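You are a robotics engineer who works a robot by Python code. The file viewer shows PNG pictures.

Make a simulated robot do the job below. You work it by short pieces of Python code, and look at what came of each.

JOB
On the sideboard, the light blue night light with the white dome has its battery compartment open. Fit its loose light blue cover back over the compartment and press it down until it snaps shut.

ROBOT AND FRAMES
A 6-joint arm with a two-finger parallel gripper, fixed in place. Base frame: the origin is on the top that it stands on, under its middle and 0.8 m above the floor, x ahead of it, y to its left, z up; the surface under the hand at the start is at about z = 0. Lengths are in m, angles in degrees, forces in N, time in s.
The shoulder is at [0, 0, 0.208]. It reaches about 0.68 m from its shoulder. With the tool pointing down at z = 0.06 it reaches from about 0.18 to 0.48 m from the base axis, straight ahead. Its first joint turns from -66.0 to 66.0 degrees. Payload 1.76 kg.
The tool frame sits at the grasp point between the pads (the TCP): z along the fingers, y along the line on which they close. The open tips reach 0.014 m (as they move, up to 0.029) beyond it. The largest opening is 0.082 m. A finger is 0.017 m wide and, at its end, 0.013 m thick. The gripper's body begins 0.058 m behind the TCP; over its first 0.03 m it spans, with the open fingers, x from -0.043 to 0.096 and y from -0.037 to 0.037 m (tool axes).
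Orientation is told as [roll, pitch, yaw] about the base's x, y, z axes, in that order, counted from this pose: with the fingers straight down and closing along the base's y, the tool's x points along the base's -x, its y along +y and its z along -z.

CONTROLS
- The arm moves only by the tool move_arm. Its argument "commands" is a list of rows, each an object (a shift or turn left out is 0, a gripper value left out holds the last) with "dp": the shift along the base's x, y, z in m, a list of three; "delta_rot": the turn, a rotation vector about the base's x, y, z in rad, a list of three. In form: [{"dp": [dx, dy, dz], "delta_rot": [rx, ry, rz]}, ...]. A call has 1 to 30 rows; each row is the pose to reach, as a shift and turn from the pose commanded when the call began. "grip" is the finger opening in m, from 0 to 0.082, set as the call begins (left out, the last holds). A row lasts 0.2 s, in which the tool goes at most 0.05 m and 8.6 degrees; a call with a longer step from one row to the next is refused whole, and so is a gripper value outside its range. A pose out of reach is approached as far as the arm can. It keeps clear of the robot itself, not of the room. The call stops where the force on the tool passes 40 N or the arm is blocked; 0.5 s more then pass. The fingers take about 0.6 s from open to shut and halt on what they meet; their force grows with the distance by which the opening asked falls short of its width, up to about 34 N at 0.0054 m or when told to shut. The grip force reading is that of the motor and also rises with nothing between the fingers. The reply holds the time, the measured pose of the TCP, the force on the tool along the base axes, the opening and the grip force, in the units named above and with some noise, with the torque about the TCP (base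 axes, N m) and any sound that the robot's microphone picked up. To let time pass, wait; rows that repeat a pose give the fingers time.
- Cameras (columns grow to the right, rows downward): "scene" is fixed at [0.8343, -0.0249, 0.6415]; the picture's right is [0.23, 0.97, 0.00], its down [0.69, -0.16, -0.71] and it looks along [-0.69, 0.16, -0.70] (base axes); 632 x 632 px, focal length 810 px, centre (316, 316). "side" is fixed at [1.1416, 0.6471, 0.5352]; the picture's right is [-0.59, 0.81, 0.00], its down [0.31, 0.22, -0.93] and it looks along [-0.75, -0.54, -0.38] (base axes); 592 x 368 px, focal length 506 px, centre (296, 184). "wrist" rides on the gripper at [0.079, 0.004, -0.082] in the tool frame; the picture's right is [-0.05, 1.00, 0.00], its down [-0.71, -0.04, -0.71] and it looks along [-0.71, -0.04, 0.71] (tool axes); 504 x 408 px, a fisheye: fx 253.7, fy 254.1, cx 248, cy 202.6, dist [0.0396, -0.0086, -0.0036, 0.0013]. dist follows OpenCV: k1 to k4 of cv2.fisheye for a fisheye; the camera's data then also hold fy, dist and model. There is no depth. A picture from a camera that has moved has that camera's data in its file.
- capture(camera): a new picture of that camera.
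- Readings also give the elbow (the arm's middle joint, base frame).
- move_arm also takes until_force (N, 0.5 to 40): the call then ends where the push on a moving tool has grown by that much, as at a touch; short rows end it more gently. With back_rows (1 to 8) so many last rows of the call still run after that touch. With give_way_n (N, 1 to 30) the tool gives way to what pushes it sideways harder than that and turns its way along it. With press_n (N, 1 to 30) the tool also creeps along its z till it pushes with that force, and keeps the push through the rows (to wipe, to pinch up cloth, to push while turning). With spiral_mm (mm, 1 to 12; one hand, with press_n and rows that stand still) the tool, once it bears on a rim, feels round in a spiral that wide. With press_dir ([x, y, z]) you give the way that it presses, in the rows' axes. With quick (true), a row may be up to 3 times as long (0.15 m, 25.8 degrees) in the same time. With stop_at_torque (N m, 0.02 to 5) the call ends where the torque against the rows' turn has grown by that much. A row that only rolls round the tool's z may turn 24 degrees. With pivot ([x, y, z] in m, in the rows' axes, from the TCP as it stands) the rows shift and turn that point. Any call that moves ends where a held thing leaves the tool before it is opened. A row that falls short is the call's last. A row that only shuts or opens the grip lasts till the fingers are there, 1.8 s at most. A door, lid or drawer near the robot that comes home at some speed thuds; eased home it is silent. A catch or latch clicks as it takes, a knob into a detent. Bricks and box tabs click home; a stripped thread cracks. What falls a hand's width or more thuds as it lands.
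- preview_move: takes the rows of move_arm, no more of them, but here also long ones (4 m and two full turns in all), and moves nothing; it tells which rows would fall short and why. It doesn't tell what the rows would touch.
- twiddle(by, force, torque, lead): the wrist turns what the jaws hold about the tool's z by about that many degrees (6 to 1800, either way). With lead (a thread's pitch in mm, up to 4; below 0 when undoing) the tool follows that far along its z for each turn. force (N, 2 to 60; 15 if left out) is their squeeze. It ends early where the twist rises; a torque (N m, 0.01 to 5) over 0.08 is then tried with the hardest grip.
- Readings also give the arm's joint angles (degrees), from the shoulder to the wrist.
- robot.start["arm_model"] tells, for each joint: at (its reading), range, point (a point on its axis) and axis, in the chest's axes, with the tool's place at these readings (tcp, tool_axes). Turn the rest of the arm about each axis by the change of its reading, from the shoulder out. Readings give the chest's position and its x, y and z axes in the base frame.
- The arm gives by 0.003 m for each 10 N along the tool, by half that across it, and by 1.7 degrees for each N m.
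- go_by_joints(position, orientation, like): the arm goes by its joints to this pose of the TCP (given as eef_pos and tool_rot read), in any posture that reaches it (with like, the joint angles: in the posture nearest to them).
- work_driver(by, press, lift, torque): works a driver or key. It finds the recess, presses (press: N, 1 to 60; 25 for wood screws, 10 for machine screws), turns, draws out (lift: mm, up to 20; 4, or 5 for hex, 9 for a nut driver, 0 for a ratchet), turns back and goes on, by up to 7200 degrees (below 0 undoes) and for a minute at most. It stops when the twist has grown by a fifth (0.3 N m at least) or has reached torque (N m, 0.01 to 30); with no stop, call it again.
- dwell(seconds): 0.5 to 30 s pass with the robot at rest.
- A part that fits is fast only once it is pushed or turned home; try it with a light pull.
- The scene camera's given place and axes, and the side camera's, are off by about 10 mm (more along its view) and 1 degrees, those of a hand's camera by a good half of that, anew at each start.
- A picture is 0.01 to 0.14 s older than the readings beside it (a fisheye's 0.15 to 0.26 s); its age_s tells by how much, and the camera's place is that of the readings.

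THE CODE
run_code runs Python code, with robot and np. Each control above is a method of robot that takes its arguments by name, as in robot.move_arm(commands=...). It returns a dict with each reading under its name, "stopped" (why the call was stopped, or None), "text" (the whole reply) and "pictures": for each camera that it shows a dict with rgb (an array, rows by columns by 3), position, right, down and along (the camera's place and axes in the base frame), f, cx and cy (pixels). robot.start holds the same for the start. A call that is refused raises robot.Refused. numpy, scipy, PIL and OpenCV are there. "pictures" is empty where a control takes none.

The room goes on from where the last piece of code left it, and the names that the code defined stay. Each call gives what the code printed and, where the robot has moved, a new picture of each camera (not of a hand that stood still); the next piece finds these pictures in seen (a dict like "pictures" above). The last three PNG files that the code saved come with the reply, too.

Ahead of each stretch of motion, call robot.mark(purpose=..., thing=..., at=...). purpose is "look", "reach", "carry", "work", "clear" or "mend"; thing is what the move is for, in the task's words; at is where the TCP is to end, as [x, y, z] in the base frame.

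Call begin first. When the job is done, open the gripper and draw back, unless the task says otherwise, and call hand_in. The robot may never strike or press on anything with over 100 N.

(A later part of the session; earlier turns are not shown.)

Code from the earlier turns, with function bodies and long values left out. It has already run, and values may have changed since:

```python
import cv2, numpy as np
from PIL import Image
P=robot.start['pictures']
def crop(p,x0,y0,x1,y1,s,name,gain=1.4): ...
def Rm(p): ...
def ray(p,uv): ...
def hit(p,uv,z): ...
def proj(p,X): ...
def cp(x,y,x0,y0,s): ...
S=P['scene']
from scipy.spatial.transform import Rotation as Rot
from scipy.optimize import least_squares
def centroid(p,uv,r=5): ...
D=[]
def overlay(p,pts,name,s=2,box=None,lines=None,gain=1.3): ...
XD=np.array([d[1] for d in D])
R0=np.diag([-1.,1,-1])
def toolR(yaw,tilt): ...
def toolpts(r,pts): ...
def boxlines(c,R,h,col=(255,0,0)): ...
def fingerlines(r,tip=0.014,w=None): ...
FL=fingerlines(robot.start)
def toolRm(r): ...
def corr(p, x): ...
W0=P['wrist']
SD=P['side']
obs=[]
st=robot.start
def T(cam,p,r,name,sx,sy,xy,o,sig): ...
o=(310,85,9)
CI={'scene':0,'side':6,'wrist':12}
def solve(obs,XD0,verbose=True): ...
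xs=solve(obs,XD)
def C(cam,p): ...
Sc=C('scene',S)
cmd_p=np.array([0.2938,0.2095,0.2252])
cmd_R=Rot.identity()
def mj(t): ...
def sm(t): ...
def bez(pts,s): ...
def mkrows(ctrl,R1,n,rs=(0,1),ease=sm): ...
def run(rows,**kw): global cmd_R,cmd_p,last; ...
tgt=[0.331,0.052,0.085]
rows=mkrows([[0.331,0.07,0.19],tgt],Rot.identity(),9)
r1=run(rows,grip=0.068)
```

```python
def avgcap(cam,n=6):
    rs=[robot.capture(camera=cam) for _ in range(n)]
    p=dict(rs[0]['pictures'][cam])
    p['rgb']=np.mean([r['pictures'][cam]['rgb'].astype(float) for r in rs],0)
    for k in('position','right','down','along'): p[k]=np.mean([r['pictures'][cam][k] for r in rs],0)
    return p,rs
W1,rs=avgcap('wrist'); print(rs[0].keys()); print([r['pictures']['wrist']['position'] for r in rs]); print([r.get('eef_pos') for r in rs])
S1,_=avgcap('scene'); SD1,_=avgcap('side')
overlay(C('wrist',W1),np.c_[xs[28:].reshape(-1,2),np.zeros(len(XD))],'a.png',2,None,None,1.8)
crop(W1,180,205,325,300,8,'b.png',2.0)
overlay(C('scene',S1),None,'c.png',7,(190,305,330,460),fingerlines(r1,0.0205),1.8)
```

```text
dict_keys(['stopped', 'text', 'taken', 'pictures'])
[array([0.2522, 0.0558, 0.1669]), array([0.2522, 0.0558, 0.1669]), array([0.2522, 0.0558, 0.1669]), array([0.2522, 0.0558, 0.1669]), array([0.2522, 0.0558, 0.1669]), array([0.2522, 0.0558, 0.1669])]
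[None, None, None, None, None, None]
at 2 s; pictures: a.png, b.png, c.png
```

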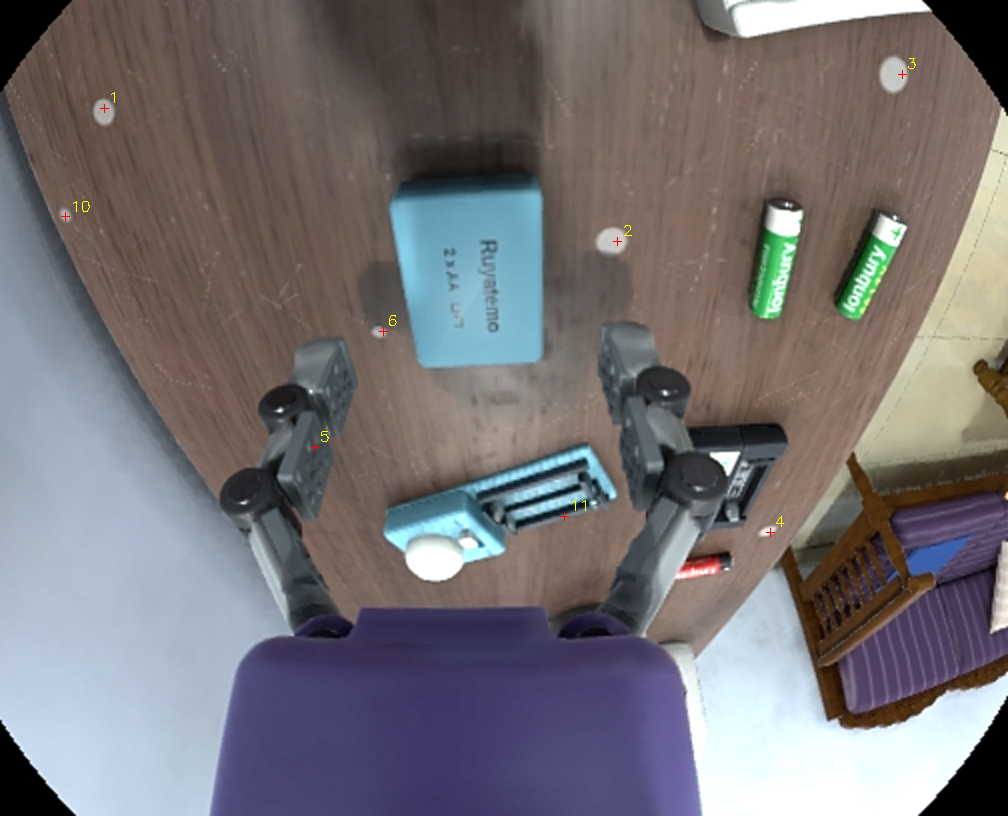

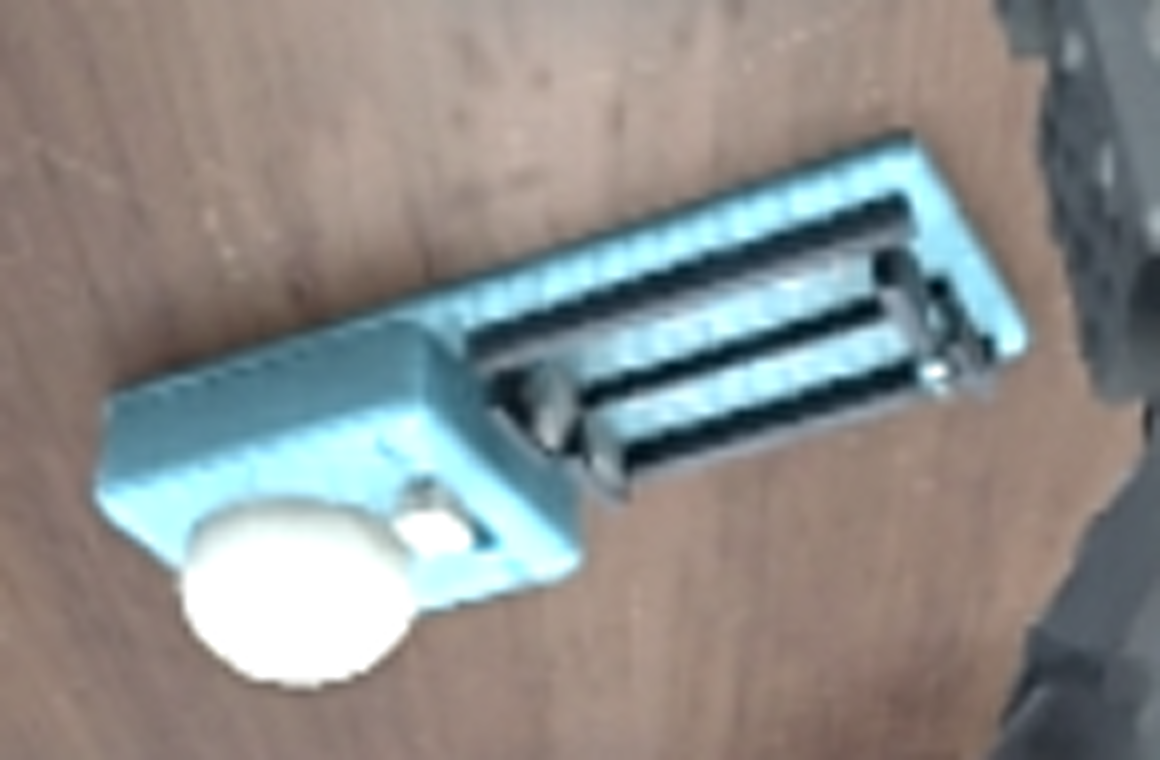

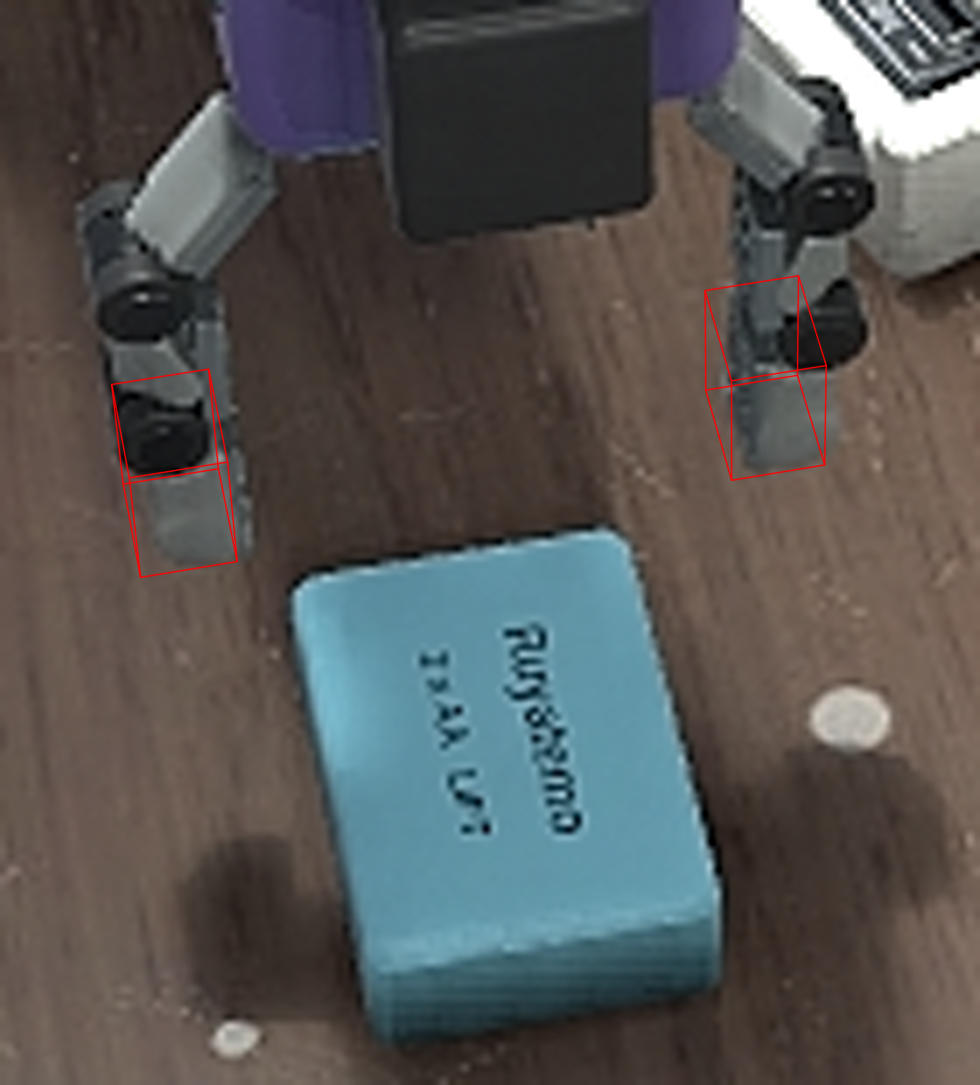

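```python
print(Rm(W0),Rm(W1))
def ortho(R): U,_,Vt=np.linalg.svd(R); return U@Vt
Rmount=R0.T@ortho(Rm(W1)).T   # camera axes in tool frame (columns)
pmount=np.array([0.079,0.0042,-0.0815])
def toolpose(p,w=None):
    R=ortho(Rm(p)).T@Rmount.T
    return {'eef_pos':np.array(p['position'])-R@pmount,'tool_rot':Rot.from_matrix(R@R0.T).as_euler('xyz',degrees=True),'gripper_width':w}
t0=toolpose(W0,0.0814); t1=toolpose(W1,0.068); print(t0,t1)
obs=[(a,b,c,((t0,)+d[1:] if c=='tool' else d),e,f) for a,b,c,d,e,f in obs if not(a=='wrist' and c=='dot' and d==6)]
for i,uv,r in [(1,(52,55),9),(2,(305,120),11),(3,(446,37),12),(4,(383,265),4),(6,(189,165),5),(10,(32,107),5)]:
    c,a=centroid(W1,uv,r); print('w',i,c,a); obs.append(('wrist',W1,'dot',i,c,0.3))
obs.append(('wrist',W0,'dot',6,np.array(cp(187,452,85,75,7)),0.4))
o=(190,305,7)
for a in [('prox2',-1,-1,(145,310)),('prox2',-1,1,(830,203)),('dist2',-1,-1,(163,445)),('dist2',-1,1,(825,338))]: T('scene',S1,t1,*a,o,0.6)
o=(0,0,2)
for a in [('prox2',1,-1,(245,490)),('prox2',1,1,(695,473)),('dist2',1,-1,(282,401)),('dist2',1,1,(663,384))]: T('wrist',W1,t1,*a,o,1.0)
def solve(obs,XD0,verbose=True):
    nd=len(XD0)
    f0=np.r_[.0085,.0407,.014, .008,.052,-.033, .008,.05,-.01, .0068,.006]
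    fs=np.r_[.0007,.0007,.001, .01,.01,.02,.01,.01,.02, .0004,.003]
    ps=np.r_[.006,.006,.012,[.012]*3,.006,.006,.012,[.012]*3,[.005]*3,[.008]*3]
    def res(x):
        out=[x[:18]/ps,(x[18:29]-f0)/fs,[x[29]/0.0007]]
        dots=np.c_[x[30:].reshape(-1,2),np.full(nd,x[29])]
        cache={}
        for cam,p,kind,i,uv,sig in obs:
            if id(p) not in cache: cache[id(p)]=corr(p,x[CI[cam]:CI[cam]+6])
            q=cache[id(p)]
            if kind=='dot': X=dots[i]
            else:
                r,name,sx,sy=i; k={'tip':18,'pro':21,'dis':24}[name[:3]]
                v=x[k:k+3]+([0,-x[27],x[28]] if name[-1]=='2' else 0)
                X=toolpts(r,v*[sx,sy,1])
            out.append((proj(q,X)[0]-uv)/sig)
        return np.concatenate(out)
    x0=np.r_[np.zeros(18),f0,0,XD0[:,:2].ravel()]
    s=least_squares(res,x0,x_scale=0.001,loss='soft_l1',f_scale=2)
    Cv=np.linalg.pinv(s.jac.T@s.jac); sd=np.sqrt(np.diag(Cv))
    if verbose:
        print('cost',s.cost,len(s.fun)); print(s.x[:18].reshape(3,6)); print(sd[:18].reshape(3,6)); print(s.x[18:30])
        print(np.c_[s.x[30:].reshape(-1,2),sd[30:].reshape(-1,2)])
        rr=s.fun[30:].reshape(-1,2)
        for ob,e in zip(obs,rr):
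            if np.abs(e).max()>2: print('big',ob[0],ob[2],ob[3] if ob[2]=='dot' else ob[3][1:],e)
    return s.x
xs=solve(obs,XD)
crop(S1,265,490,380,595,10,'a.png',1.7)
crop(SD1,198,232,285,278,13,'b.png',1.5)
crop(W1,180,75,290,195,8,'c.png',1.7)
```

```text
[[ 0.0533  0.9986 -0.0005]
 [ 0.7057 -0.0374  0.7075]
 [ 0.7065 -0.038  -0.7067]] [[ 0.0513  0.9987  0.0007]
 [ 0.7064 -0.0367  0.7069]
 [ 0.7059 -0.0358 -0.7074]]
{'eef_pos': array([0.2941, 0.2091, 0.2245]), 'tool_rot': array([-0.066 , -0.0509, -0.1161]), 'gripper_width': 0.0814} {'eef_pos': array([0.3312, 0.0516, 0.0854]), 'tool_rot': array([0., 0., 0.]), 'gripper_width': 0.068}
w 1 [51.489  55.5608] 53.91666666666666
w 2 [305.424  119.9286] 58.875
w 3 [446.3467  36.8521] 59.62500000000001
w 4 [383.3877 265.1529] 64.70833333333333
w 6 [189.1238 165.7208] 50.291666666666664
w 10 [ 32.2092 107.1257] 50.16666666666666
cost 28.025343945058 158
[[ 0.0065  0.0011 -0.0127 -0.0042 -0.0104  0.0093]
 [ 0.0006  0.0013 -0.001   0.0099 -0.0047  0.0007]
 [ 0.0053  0.0003 -0.0104 -0.0081 -0.0055 -0.0068]]
[[0.0021 0.0019 0.0013 0.0023 0.0027 0.0013]
 [0.0025 0.0019 0.0023 0.0016 0.0022 0.002 ]
 [0.0003 0.0006 0.0007 0.0014 0.0014 0.0013]]
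[ 0.0085  0.0417  0.0126  0.0093  0.052  -0.039   0.009   0.0516 -0.0127
  0.0069  0.0069 -0.0008]
[[ 0.0919 -0.0553  0.001   0.0008]
 [ 0.2528 -0.0859  0.0005  0.0005]
 [ 0.3321  0.1024  0.0004  0.0003]
 [ 0.2536  0.2111  0.0005  0.0005]
 [ 0.5607  0.2491  0.0006  0.0006]
 [ 0.4419 -0.0477  0.0005  0.0004]
 [ 0.3696  0.0059  0.0004  0.0003]
 [ 0.1692 -0.0795  0.0006  0.0006]
 [ 0.021   0.1406  0.0013  0.0009]
 [-0.0228 -0.122   0.0014  0.0011]
 [ 0.2894 -0.1284  0.0005  0.0005]
 [ 0.516   0.09    0.0005  0.0005]
 [-0.0956 -0.0851  0.0017  0.0012]]
big scene dot 10 [ 0.2343 -3.0763]
big wrist dot 3 [-2.8298  2.0596]
at 2 s; pictures: a.png, b.png, c.png
```

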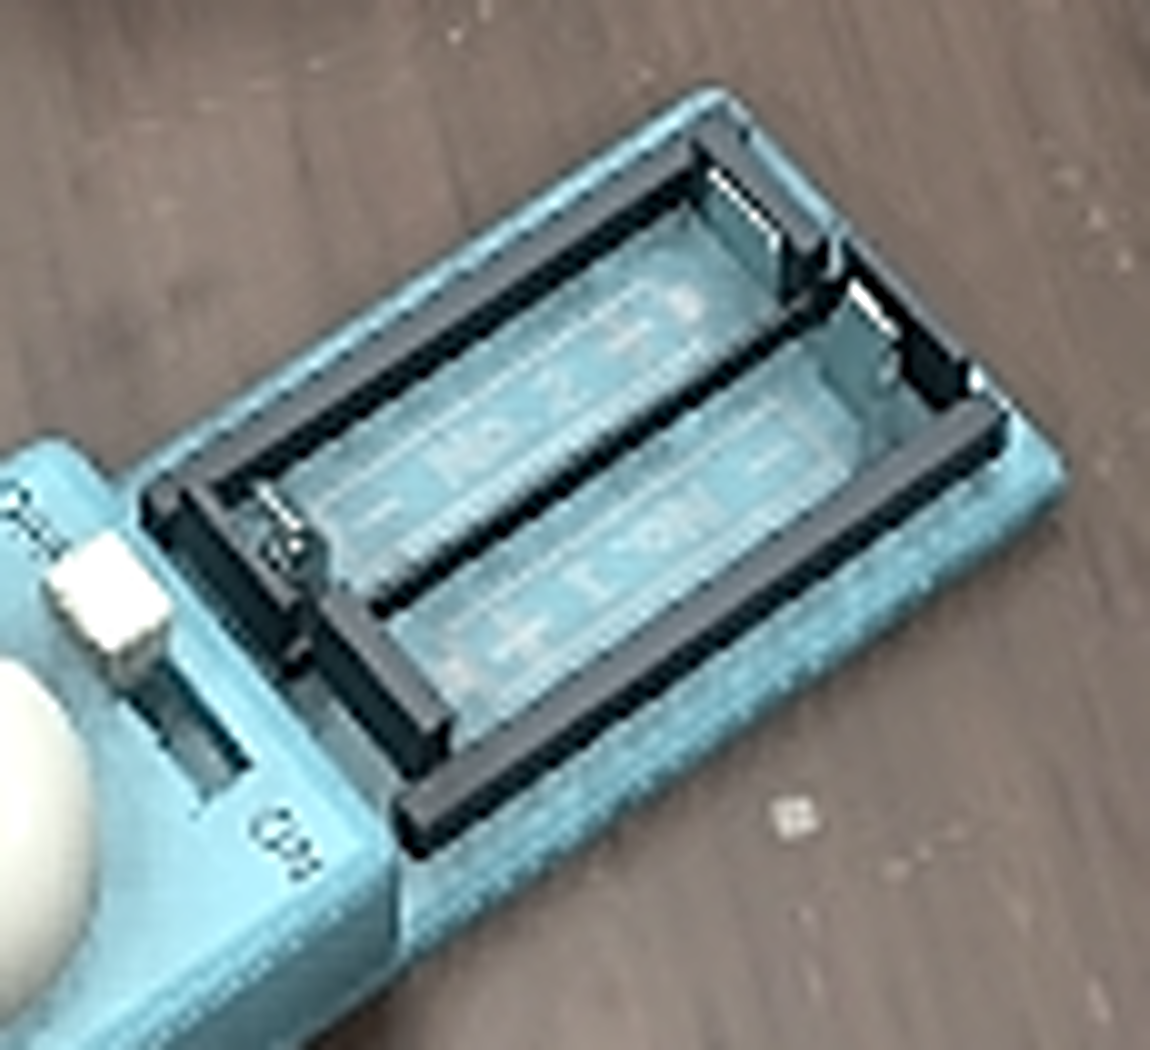

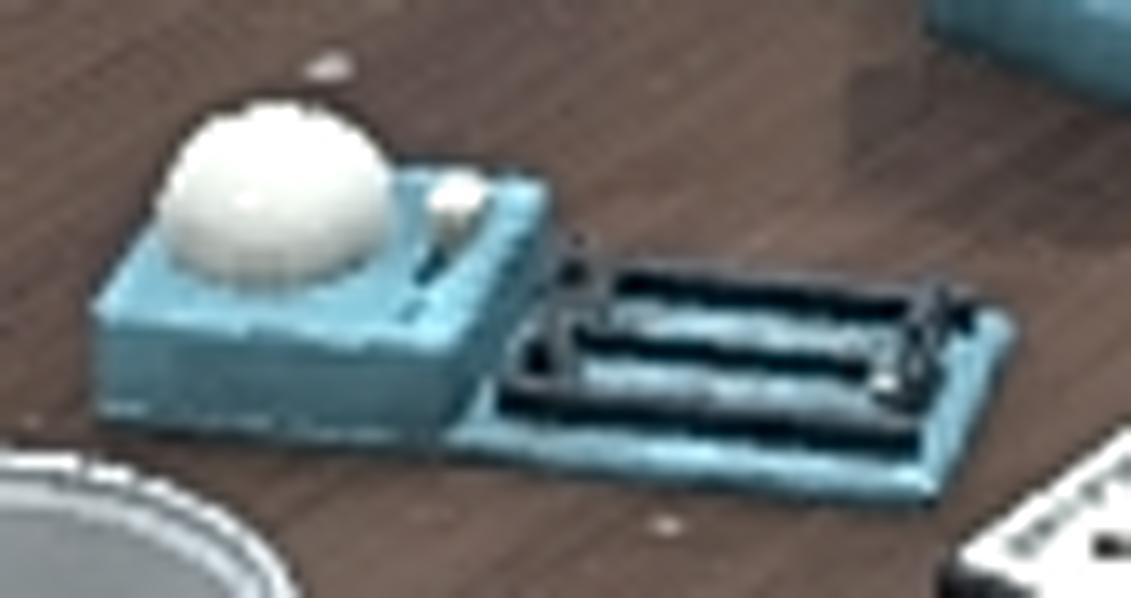

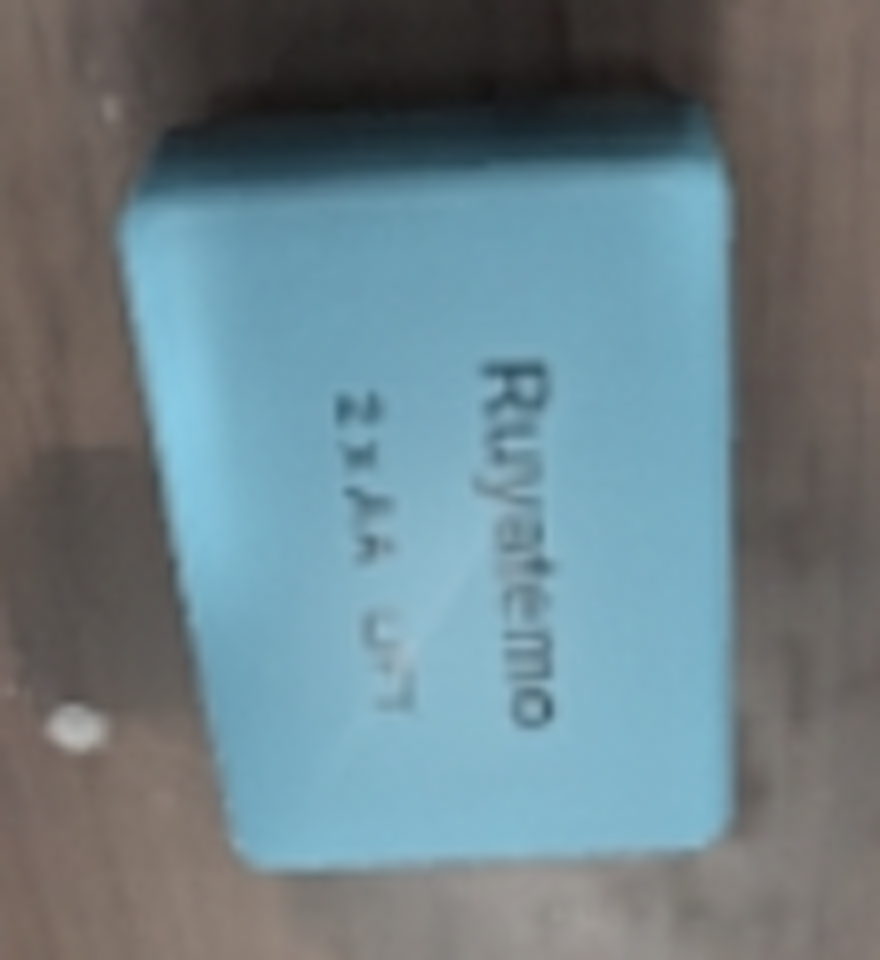

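```python
from scipy.ndimage import map_coordinates, gaussian_filter
def Rz(a): return Rot.from_euler('z',a,degrees=True).as_matrix()
_sph=np.array([[np.cos(a)*np.cos(b),np.sin(a)*np.cos(b),np.sin(b)] for a in np.linspace(0,2*np.pi,16,endpoint=False) for b in np.linspace(-np.pi/2,np.pi/2,7)])
def rbox(c,R,h,r=0.0018):
    cs=np.array([[i,j,k] for i in(-1,1) for j in(-1,1) for k in(-1,1)])*(np.array(h)-r)
    # add mid-edge points (fisheye bends lines)
    mids=[(a*t+b*(1-t)) for a in cs for b in cs if (np.sign(a)!=np.sign(b)).sum()==1 for t in(.25,.5)]
    pts=(np.r_[cs,mids][:,None]+r*_sph[None]).reshape(-1,3)
    return c+pts@R.T
def hull(p,X):
    q=proj(p,X); i=cv2.convexHull(q.astype(np.float32),returnPoints=False)[:,0]; return q[i]
def sdist(poly,pts):
    a=poly; b=np.roll(poly,-1,0); e=b-a; L=np.linalg.norm(e,axis=1); ok=L>1e-6; a,e,L=a[ok],e[ok],L[ok]
    n=np.c_[e[:,1],-e[:,0]]/L[:,None]
    if ((poly.mean(0)-a)*n).sum(1).mean()>0: n=-n
    d=((pts[:,None]-a[None])*n[None]).sum(2)
    return d.max(1)
def edgepts(p,poly,step=1.5,rng=3.0,keep=None):
    im=p['rgb'].astype(float); B=im[:,:,2]*.5+im[:,:,1]*.5-im[:,:,0]
    a=poly;b=np.roll(poly,-1,0); L=np.linalg.norm(b-a,axis=1); cs=np.r_[0,np.cumsum(L)]; out=[]
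    for s in np.arange(0,cs[-1],step):
        i=np.searchsorted(cs,s,'right')-1; e=(b[i]-a[i])/L[i]; c=a[i]+e*(s-cs[i]); n=np.array([e[1],-e[0]])
        if n@(c-poly.mean(0))<0:n=-n
        if keep and not keep(c): continue
        t=np.arange(-rng,rng+.01,.1); q=c+t[:,None]*n
        v=map_coordinates(B,[q[:,1],q[:,0]],order=3,prefilter=False)
        hi,lo=v[:8].mean(),v[-8:].mean()
        if hi-lo<12 or lo>2: continue
        g=-np.gradient(v); g=np.clip(g-0.4*g.max(),0,None); out.append(c+n*(g@t)/g.sum())
    return np.array(out)
def drawpoly(p,polys,pts,name,box,s,gain=1.6):
    x0,y0,x1,y1=box
    im=cv2.resize(np.clip(p['rgb'][y0:y1,x0:x1]*gain,0,255).astype(np.uint8),None,fx=s,fy=s,interpolation=cv2.INTER_CUBIC)
    f=lambda uv:(uv-[x0,y0]+.5)*s-.5
    for q in polys: cv2.polylines(im,[(f(q)*16).astype(np.int32)],True,(255,0,0),1,cv2.LINE_AA,4)
    if pts is not None:
        for q in f(pts): cv2.circle(im,(int(q[0]),int(q[1])),2,(255,255,0),-1)
    Image.fromarray(im).save(name)
views=[C('scene',S1),C('wrist',W1),C('wrist',W0),C('side',SD1)]
zt=xs[29]
cv=np.array([0.338,0.05,0,0.072,0.049,0.017])
def covpts(x): return rbox(np.array([x[0],x[1],zt+x[5]/2]),Rz(x[2]),x[3:6]/2)
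for it in range(3):
    E=[edgepts(v,hull(v,covpts(cv))) for v in views]
    s=least_squares(lambda x:np.concatenate([sdist(hull(v,covpts(x)),e) for v,e in zip(views,E)]),cv,x_scale=[.001,.001,1,.001,.001,.001],diff_step=None,loss='soft_l1',f_scale=.4)
    cv=s.x; print(cv,s.fun.std(),[len(e) for e in E])
drawpoly(views[0],[hull(views[0],covpts(cv))],E[0],'a.png',(222,370,305,462),9)
drawpoly(views[1],[hull(views[1],covpts(cv))],E[1],'b.png',(185,78,285,192),8)
```

```text
[0.3403 0.0497 0.099  0.0713 0.0491 0.0204] 0.2686430572206803 [151, 68, 78, 63]
[0.3402 0.0495 0.1475 0.0704 0.0495 0.0202] 0.40481130843240526 [154, 184, 114, 65]
[0.3403 0.0495 0.1446 0.0702 0.0495 0.0203] 0.41698896537853564 [153, 189, 113, 64]
at 2 s; pictures: a.png, b.png
```

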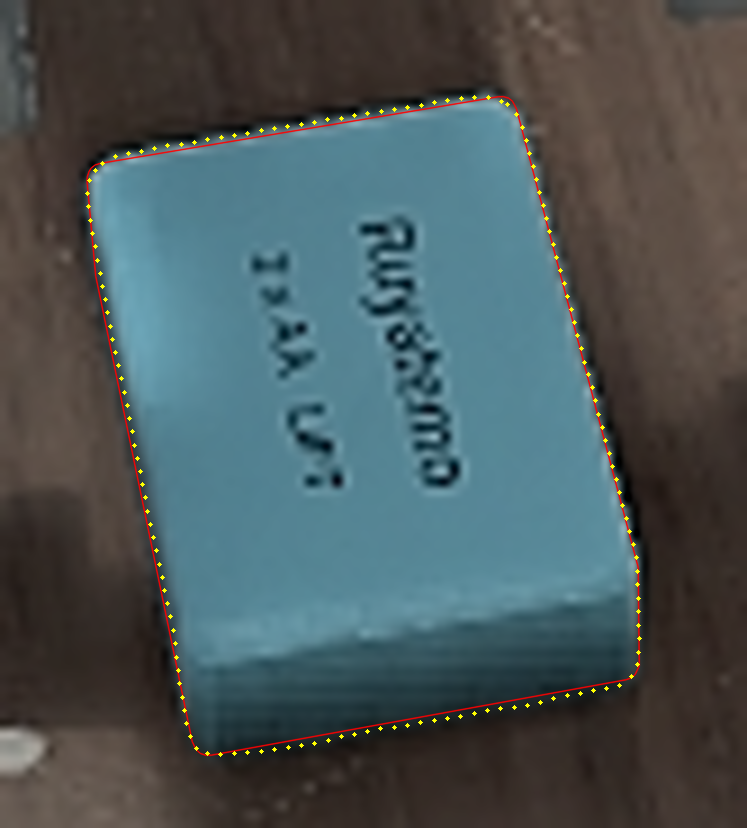

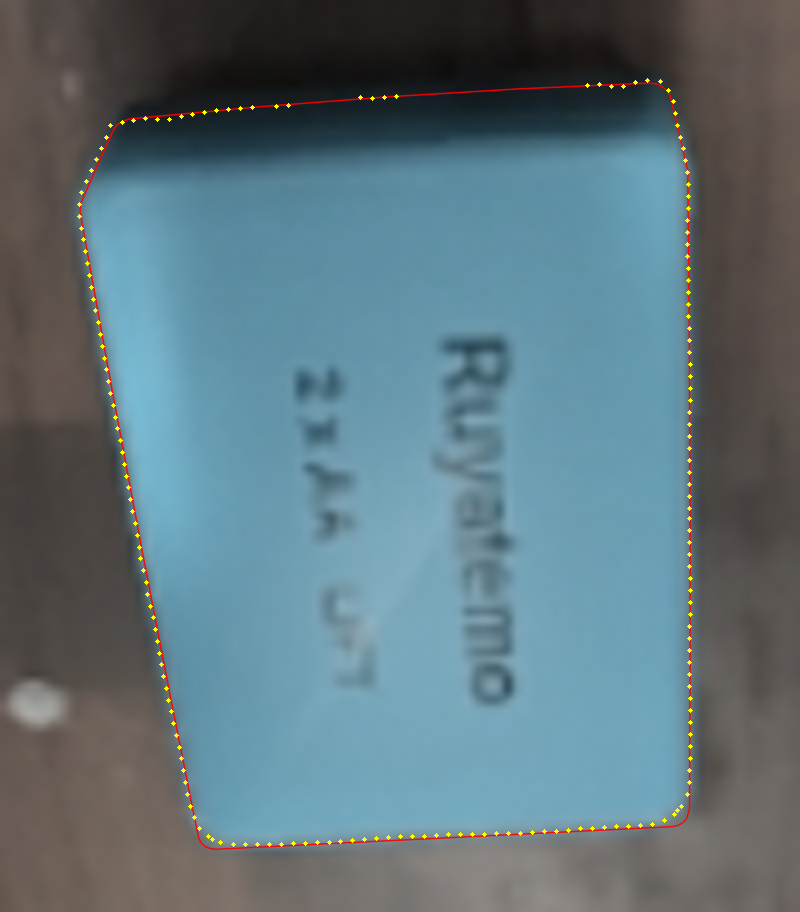

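```python
# light frame: x from far end toward dome (yaw about -65), origin = holder centre
# params: cx,cy,yaw, xfar(neg), xbody0, xbody1, W, hp, hb
lv=np.array([0.4845,0.0775,-65.3,-0.036,0.036,0.092,0.0495,0.005,0.023])
def lparts(x):
    R=Rz(x[2]); o=np.array([x[0],x[1],zt])
    pl=rbox(o+R@[(x[3]+x[5])/2,0,x[7]/2],R,[(x[5]-x[3])/2,x[6]/2,x[7]/2],0.0015)
    bd=rbox(o+R@[(x[4]+x[5])/2,0,x[8]/2],R,[(x[5]-x[4])/2,x[6]/2,x[8]/2],0.0018)
    return pl,bd
def lsd(v,x,e):
    pl,bd=lparts(x); return np.minimum(sdist(hull(v,pl),e),sdist(hull(v,bd),e))
lviews=[views[0],views[1],views[3]]
for it in range(4):
    E=[]
    for v in lviews:
        hs=[hull(v,X) for X in lparts(lv)]
        e=[edgepts(v,hs[i],keep=lambda c:sdist(hs[1-i],c[None])[0]>-0.3) for i in(0,1)]
        E.append(np.vstack([a for a in e if len(a)]))
    l0=lv.copy()
    s=least_squares(lambda x:np.concatenate([lsd(v,x,e) for v,e in zip(lviews,E)]+[[(x[3]+x[4])*1e4]]),lv,x_scale=[.001,.001,1]+[.001]*6,loss='soft_l1',f_scale=.3)
    lv=s.x; print(lv,s.fun.std(),[len(e) for e in E])
drawpoly(lviews[0],[hull(lviews[0],X) for X in lparts(lv)],E[0],'a.png',(210,490,380,632),6)
drawpoly(lviews[1],[hull(lviews[1],X) for X in lparts(lv)],E[1],'b.png',(185,215,315,295),8)
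def toL(X): return (np.array(X)-[lv[0],lv[1],zt])@Rz(lv[2])
o=(265,490,10)
for n,pt,z in [('near rail outer bot body end',(418,862),lv[7]),('near rail outer bot far end',(1006,445),lv[7]),('near rail outer top body',(418,830),.011),('near rail outer top far',(1004,418),.011),('far rail outer top body',(140,495),.011),('far rail outer top far',(728,100),.011)]:
    print(n,toL(hit(views[0],cp(*pt,*o),z+zt)))
o=(180,205,8)
for n,pt,z in [('far rail outer bot far end',(905,192),lv[7]),('far rail outer bot body end',(466,335),lv[7]),('far rail outer top far end',(915,218),.011),('far rail outer top body end',(472,362),.011)]:
    print(n,toL(hit(views[1],cp(*pt,*o),z+zt)))
```

```text
[  0.4845   0.0771 -65.1863  -0.0373   0.0373   0.0935   0.0502   0.0057
   0.023 ] 0.48449728168220746 [200, 160, 120]
[  0.4843   0.0769 -65.081   -0.0374   0.0374   0.0937   0.0506   0.0068
   0.0224] 0.4629030517783651 [354, 181, 126]
[  0.4846   0.0769 -65.1854  -0.0373   0.0373   0.0936   0.0502   0.008
   0.0229] 0.38774840787176584 [358, 186, 126]
[  0.4849   0.0768 -65.3025  -0.0372   0.0372   0.0935   0.0499   0.0091
   0.0234] 0.42609138365723204 [356, 189, 128]
near rail outer bot body end [0.0325 0.021  0.0091]
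near rail outer bot far end [-0.0331  0.021   0.0091]
near rail outer top body [0.0313 0.0195 0.011 ]
near rail outer top far [-0.0339  0.0196  0.011 ]
far rail outer top body [ 0.0315 -0.0206  0.011 ]
far rail outer top far [-0.0349 -0.0207  0.011 ]
far rail outer bot far end [-0.0349 -0.0235  0.0091]
far rail outer bot body end [ 0.0303 -0.0234  0.0091]
far rail outer top far end [-0.0348 -0.02    0.011 ]
far rail outer top body end [ 0.0315 -0.0196  0.011 ]
at 2 s; pictures: a.png, b.png
```

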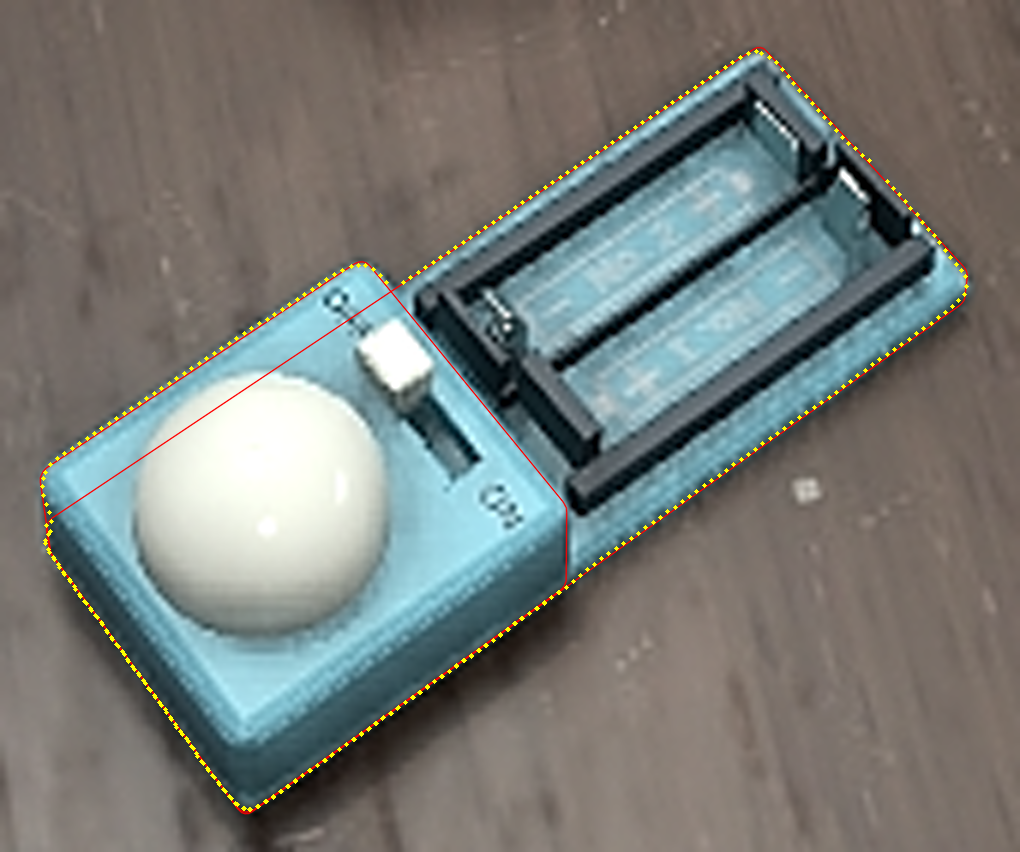

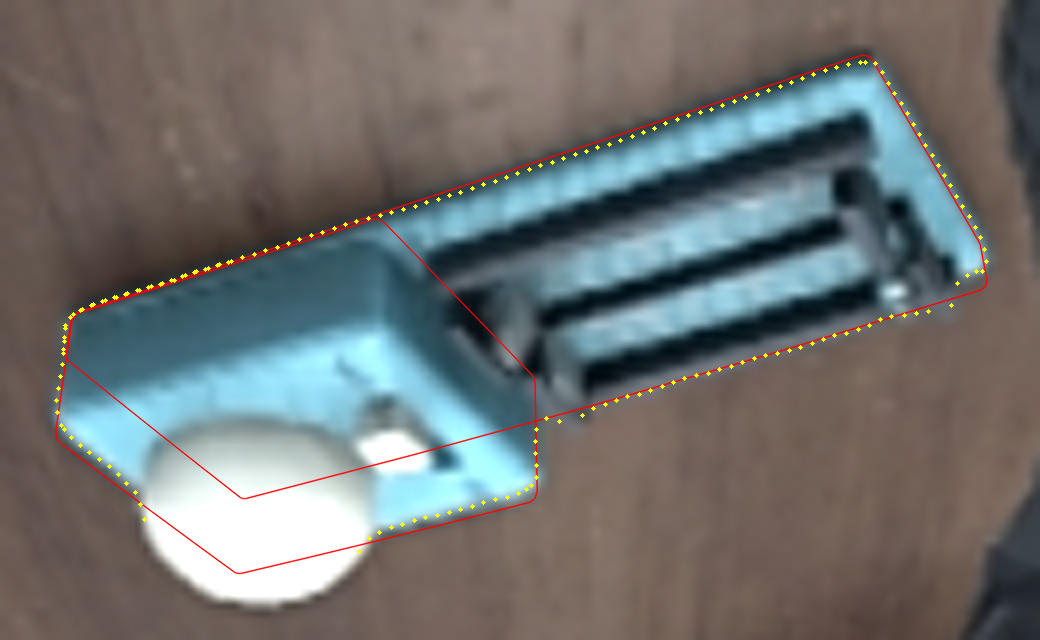

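```python
hc=np.array([0.4843,0.0783]); yawL=-65.2
ul=Rz(yawL)[:2,0]
def placeR(t,yaw=yawL,phi=10.2):
    a=np.radians(phi); return Rot.from_rotvec(np.radians(t)*np.array([np.sin(a),-np.cos(a),0]))*Rot.from_euler('z',yaw,degrees=True)
for s_ in (0.0,0.008,0.014):
  for t in (0,1,2,3):
    out=[]
    for z in (0.035,0.065):
        p=np.r_[hc-ul*s_,z]+[np.sin(np.radians(t))*-0.03,0,0]
        r=robot.preview_move(commands=[{'dp':list(p-cmd_p),'delta_rot':list((placeR(t)*cmd_R.inv()).as_rotvec())}])
        out.append(r['text'][:110])
    print(s_,t,np.hypot(*p[:2]).round(4),out)
print(r.keys())
```

```text
0.0 0 0.4906 ['would fall short: row 1 (row 1: the arm is stretched; short by 0.009 m and 3.0 degrees; no clear posture reach', 'would fall short: row 1 (row 1: the arm is stretched; short by 0.011 m and 4.0 degrees; no clear posture reach']
0.0 1 0.4901 ['would fall short: row 1 (row 1: the arm is stretched; short by 0.005 m and 2.0 degrees; no clear posture reach', 'would fall short: row 1 (row 1: the arm is stretched; short by 0.007 m and 3.0 degrees; no clear posture reach']
0.0 2 0.4896 ['every row is in reach', 'every row is in reach']
0.0 3 0.489 ['every row is in reach', 'every row is in reach']
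0.008 0 0.4885 ['would fall short: row 1 (row 1: the arm is stretched; short by 0.007 m and 2.0 degrees; no clear posture reach', 'would fall short: row 1 (row 1: the arm is stretched; short by 0.009 m and 3.0 degrees; no clear posture reach']
0.008 1 0.488 ['every row is in reach', 'would fall short: row 1 (row 1: the arm is stretched; short by 0.005 m and 1.0 degrees; no clear posture reach']
0.008 2 0.4875 ['every row is in reach', 'every row is in reach']
0.008 3 0.487 ['every row is in reach', 'every row is in reach']
0.014 0 0.487 ['would fall short: row 1 (row 1: the arm is stretched; short by 0.005 m and 1.0 degrees; no clear posture reach', 'would fall short: row 1 (row 1: the arm is stretched; short by 0.007 m and 3.0 degrees; no clear posture reach']
0.014 1 0.4865 ['every row is in reach', 'would fall short: row 1 (row 1: the arm is stretched; short by 0.004 m and 1.0 degrees; no clear posture reach']
0.014 2 0.486 ['every row is in reach', 'every row is in reach']
0.014 3 0.4855 ['every row is in reach', 'every row is in reach']
dict_keys(['stopped', 'text', 'every row is in reach', 'pictures'])
at 2 s; pictures: scene, wrist, side
```

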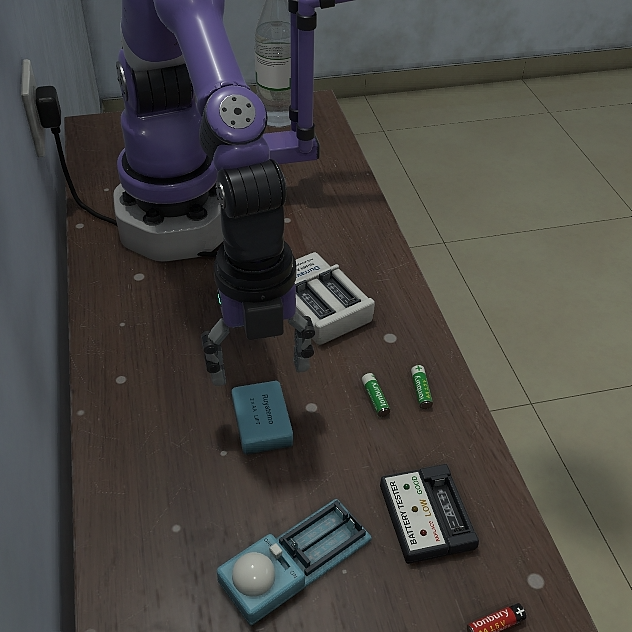

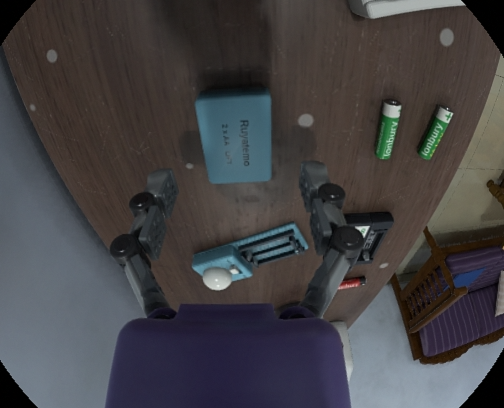

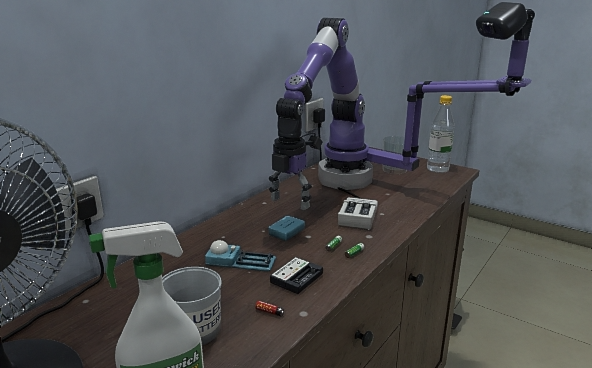

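```python
gp=[0.3323,0.0498,0.030]
robot.mark(purpose='reach',thing='light blue cover',at=gp)
Rg=Rot.from_euler('xyz',[0,-0.6,0.15],degrees=True)
rows=mkrows([[gp[0],gp[1],0.06],gp],Rg,5)
r=run(rows)
r=run([{'dp':[0,0,0]}],grip=0.042)
```

```text
time: 3.6
eef_pos: [0.3321, 0.0494, 0.0282]
tool_rot: [-0.1, -0.3, 0.1]
contact_force: [0.4, 0.0, 0.0]
torque: [0.01, 0.01, 0.0]
gripper_width: 0.0678
gripper_force: 0.2
joint angles: [-8.5, 33.0, 0.0, 103.9, 0.2, 42.8, 8.3]
elbow: [0.1462, 0.0226, 0.3874]
joints allow a turn about the tool's z of: [160.0, -180.0]
chest position: [-0.0007, -0.0008, 0.2086]
chest axes: [[1.0, 0.0, 0.0], [0.0, 1.0, 0.0], [0.0, 0.0, 1.0]]
time: 4.4
eef_pos: [0.3321, 0.0494, 0.0284]
tool_rot: [-0.1, -0.4, -0.1]
contact_force: [0.9, -0.4, -0.9]
mean force: [0.11, 0.06, 0.08]
torque: [-0.03, 0.01, 0.01]
gripper_width: 0.0501
gripper_force: 24.7
joint angles: [-8.5, 33.0, 0.0, 103.9, 0.2, 42.8, 8.3]
elbow: [0.1462, 0.0226, 0.3874]
joints allow a turn about the tool's z of: [160.0, -180.0]
chest position: [-0.0007, -0.0008, 0.2086]
chest axes: [[1.0, 0.0, 0.0], [0.0, 1.0, 0.0], [0.0, 0.0, 1.0]]
Traceback (most recent call last):
  File "code12", line 7, in <module>
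    r=run([{'dp':[0,0,0]}],grip=0.042)
  File "code6", line 20, in run
    cmd_p=cmd_p+rows[-1]['dp']; cmd_R=Rot.from_rotvec(rows[-1]['delta_rot'])*cmd_R
                                                      ~~~~~~~~^^^^^^^^^^^^^
KeyError: 'delta_rot'
at 4 s; pictures: scene, wrist, side
```

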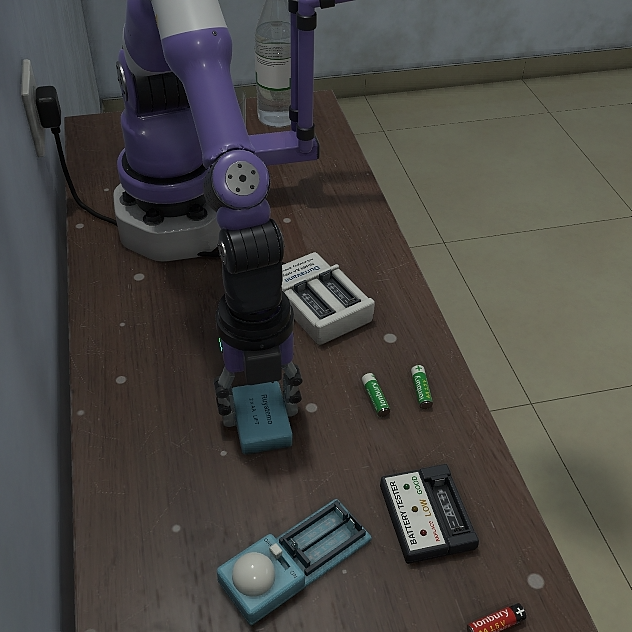

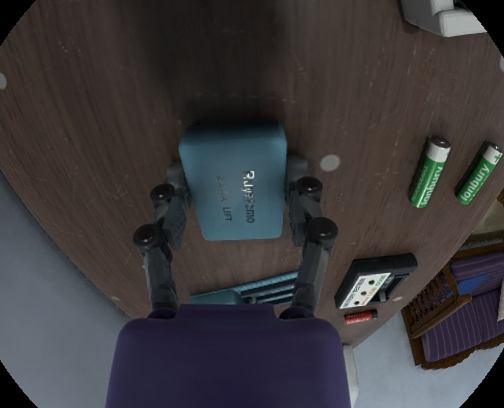

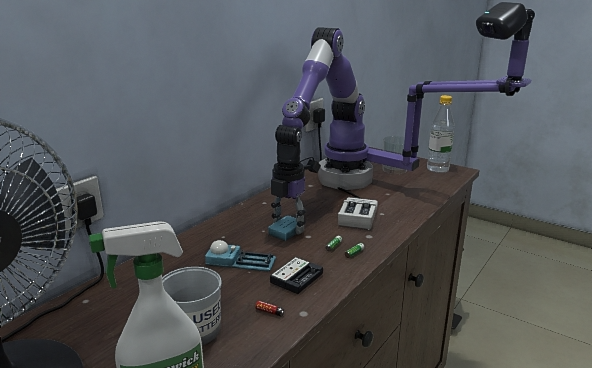

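```python
def run(rows,**kw):
    global cmd_p,cmd_R,last
    r=robot.move_arm(commands=rows,**kw); last=r
    print('\n'.join(l for l in r['text'].split('\n') if not l.startswith(('chest','elbow','joints allow'))))
    if r['stopped'] is None:
        cmd_p=cmd_p+rows[-1].get('dp',[0,0,0]); cmd_R=Rot.from_rotvec(rows[-1].get('delta_rot',[0,0,0]))*cmd_R
    else:
        cmd_p=np.array(r['eef_pos']); cmd_R=Rot.from_euler('xyz',r['tool_rot'],degrees=True)
    return r
W2,_=avgcap('wrist'); S2,_=avgcap('scene'); SD2,_=avgcap('side')
t2=toolpose(W2,0.05); print(t2,cmd_p,cmd_R.as_euler('xyz',degrees=True))
dots=np.c_[xs[30:].reshape(-1,2),np.full(13,zt)]
print(proj(C('wrist',W2),dots).round(1))
for uv,r_ in [((330,162),14),((397,298),4)]: print(centroid(W2,uv,r_))
overlay(C('wrist',W2),dots,'a.png',2,None,None,1.8)
drawpoly(C('wrist',W2),[hull(C('wrist',W2),covpts(cv))],None,'b.png',(140,105,345,260),5)
drawpoly(C('scene',S2),[hull(C('scene',S2),covpts(cv))],None,'c.png',(205,350,315,462),8,1.9)
```

```text
{'eef_pos': array([0.3329, 0.0488, 0.0274]), 'tool_rot': array([-0.0864, -0.3768, -0.0757]), 'gripper_width': 0.05} [0.3323 0.0498 0.03  ] [ 0.   -0.6   0.15]
[[   4.  -167.7]
 [   0.6   80.5]
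 [ 329.2  161.7]
 [ 505.6   59.5]
 [ 397.1  298.1]
 [ 145.6  266.6]
 [ 179.5  212.8]
 [ -24.6  -47. ]
 [ 385.3 -289.3]
 [ -54.9 -207.4]
 [  -9.5  141.7]
 [ 287.5  297.7]
 [  -6.6 -294.7]]
(array([329.6935, 162.4451]), np.float64(56.54166666666668))
(array([397.3198, 298.3907]), np.float64(59.91666666666666))
at 4 s; pictures: a.png, b.png, c.png
```

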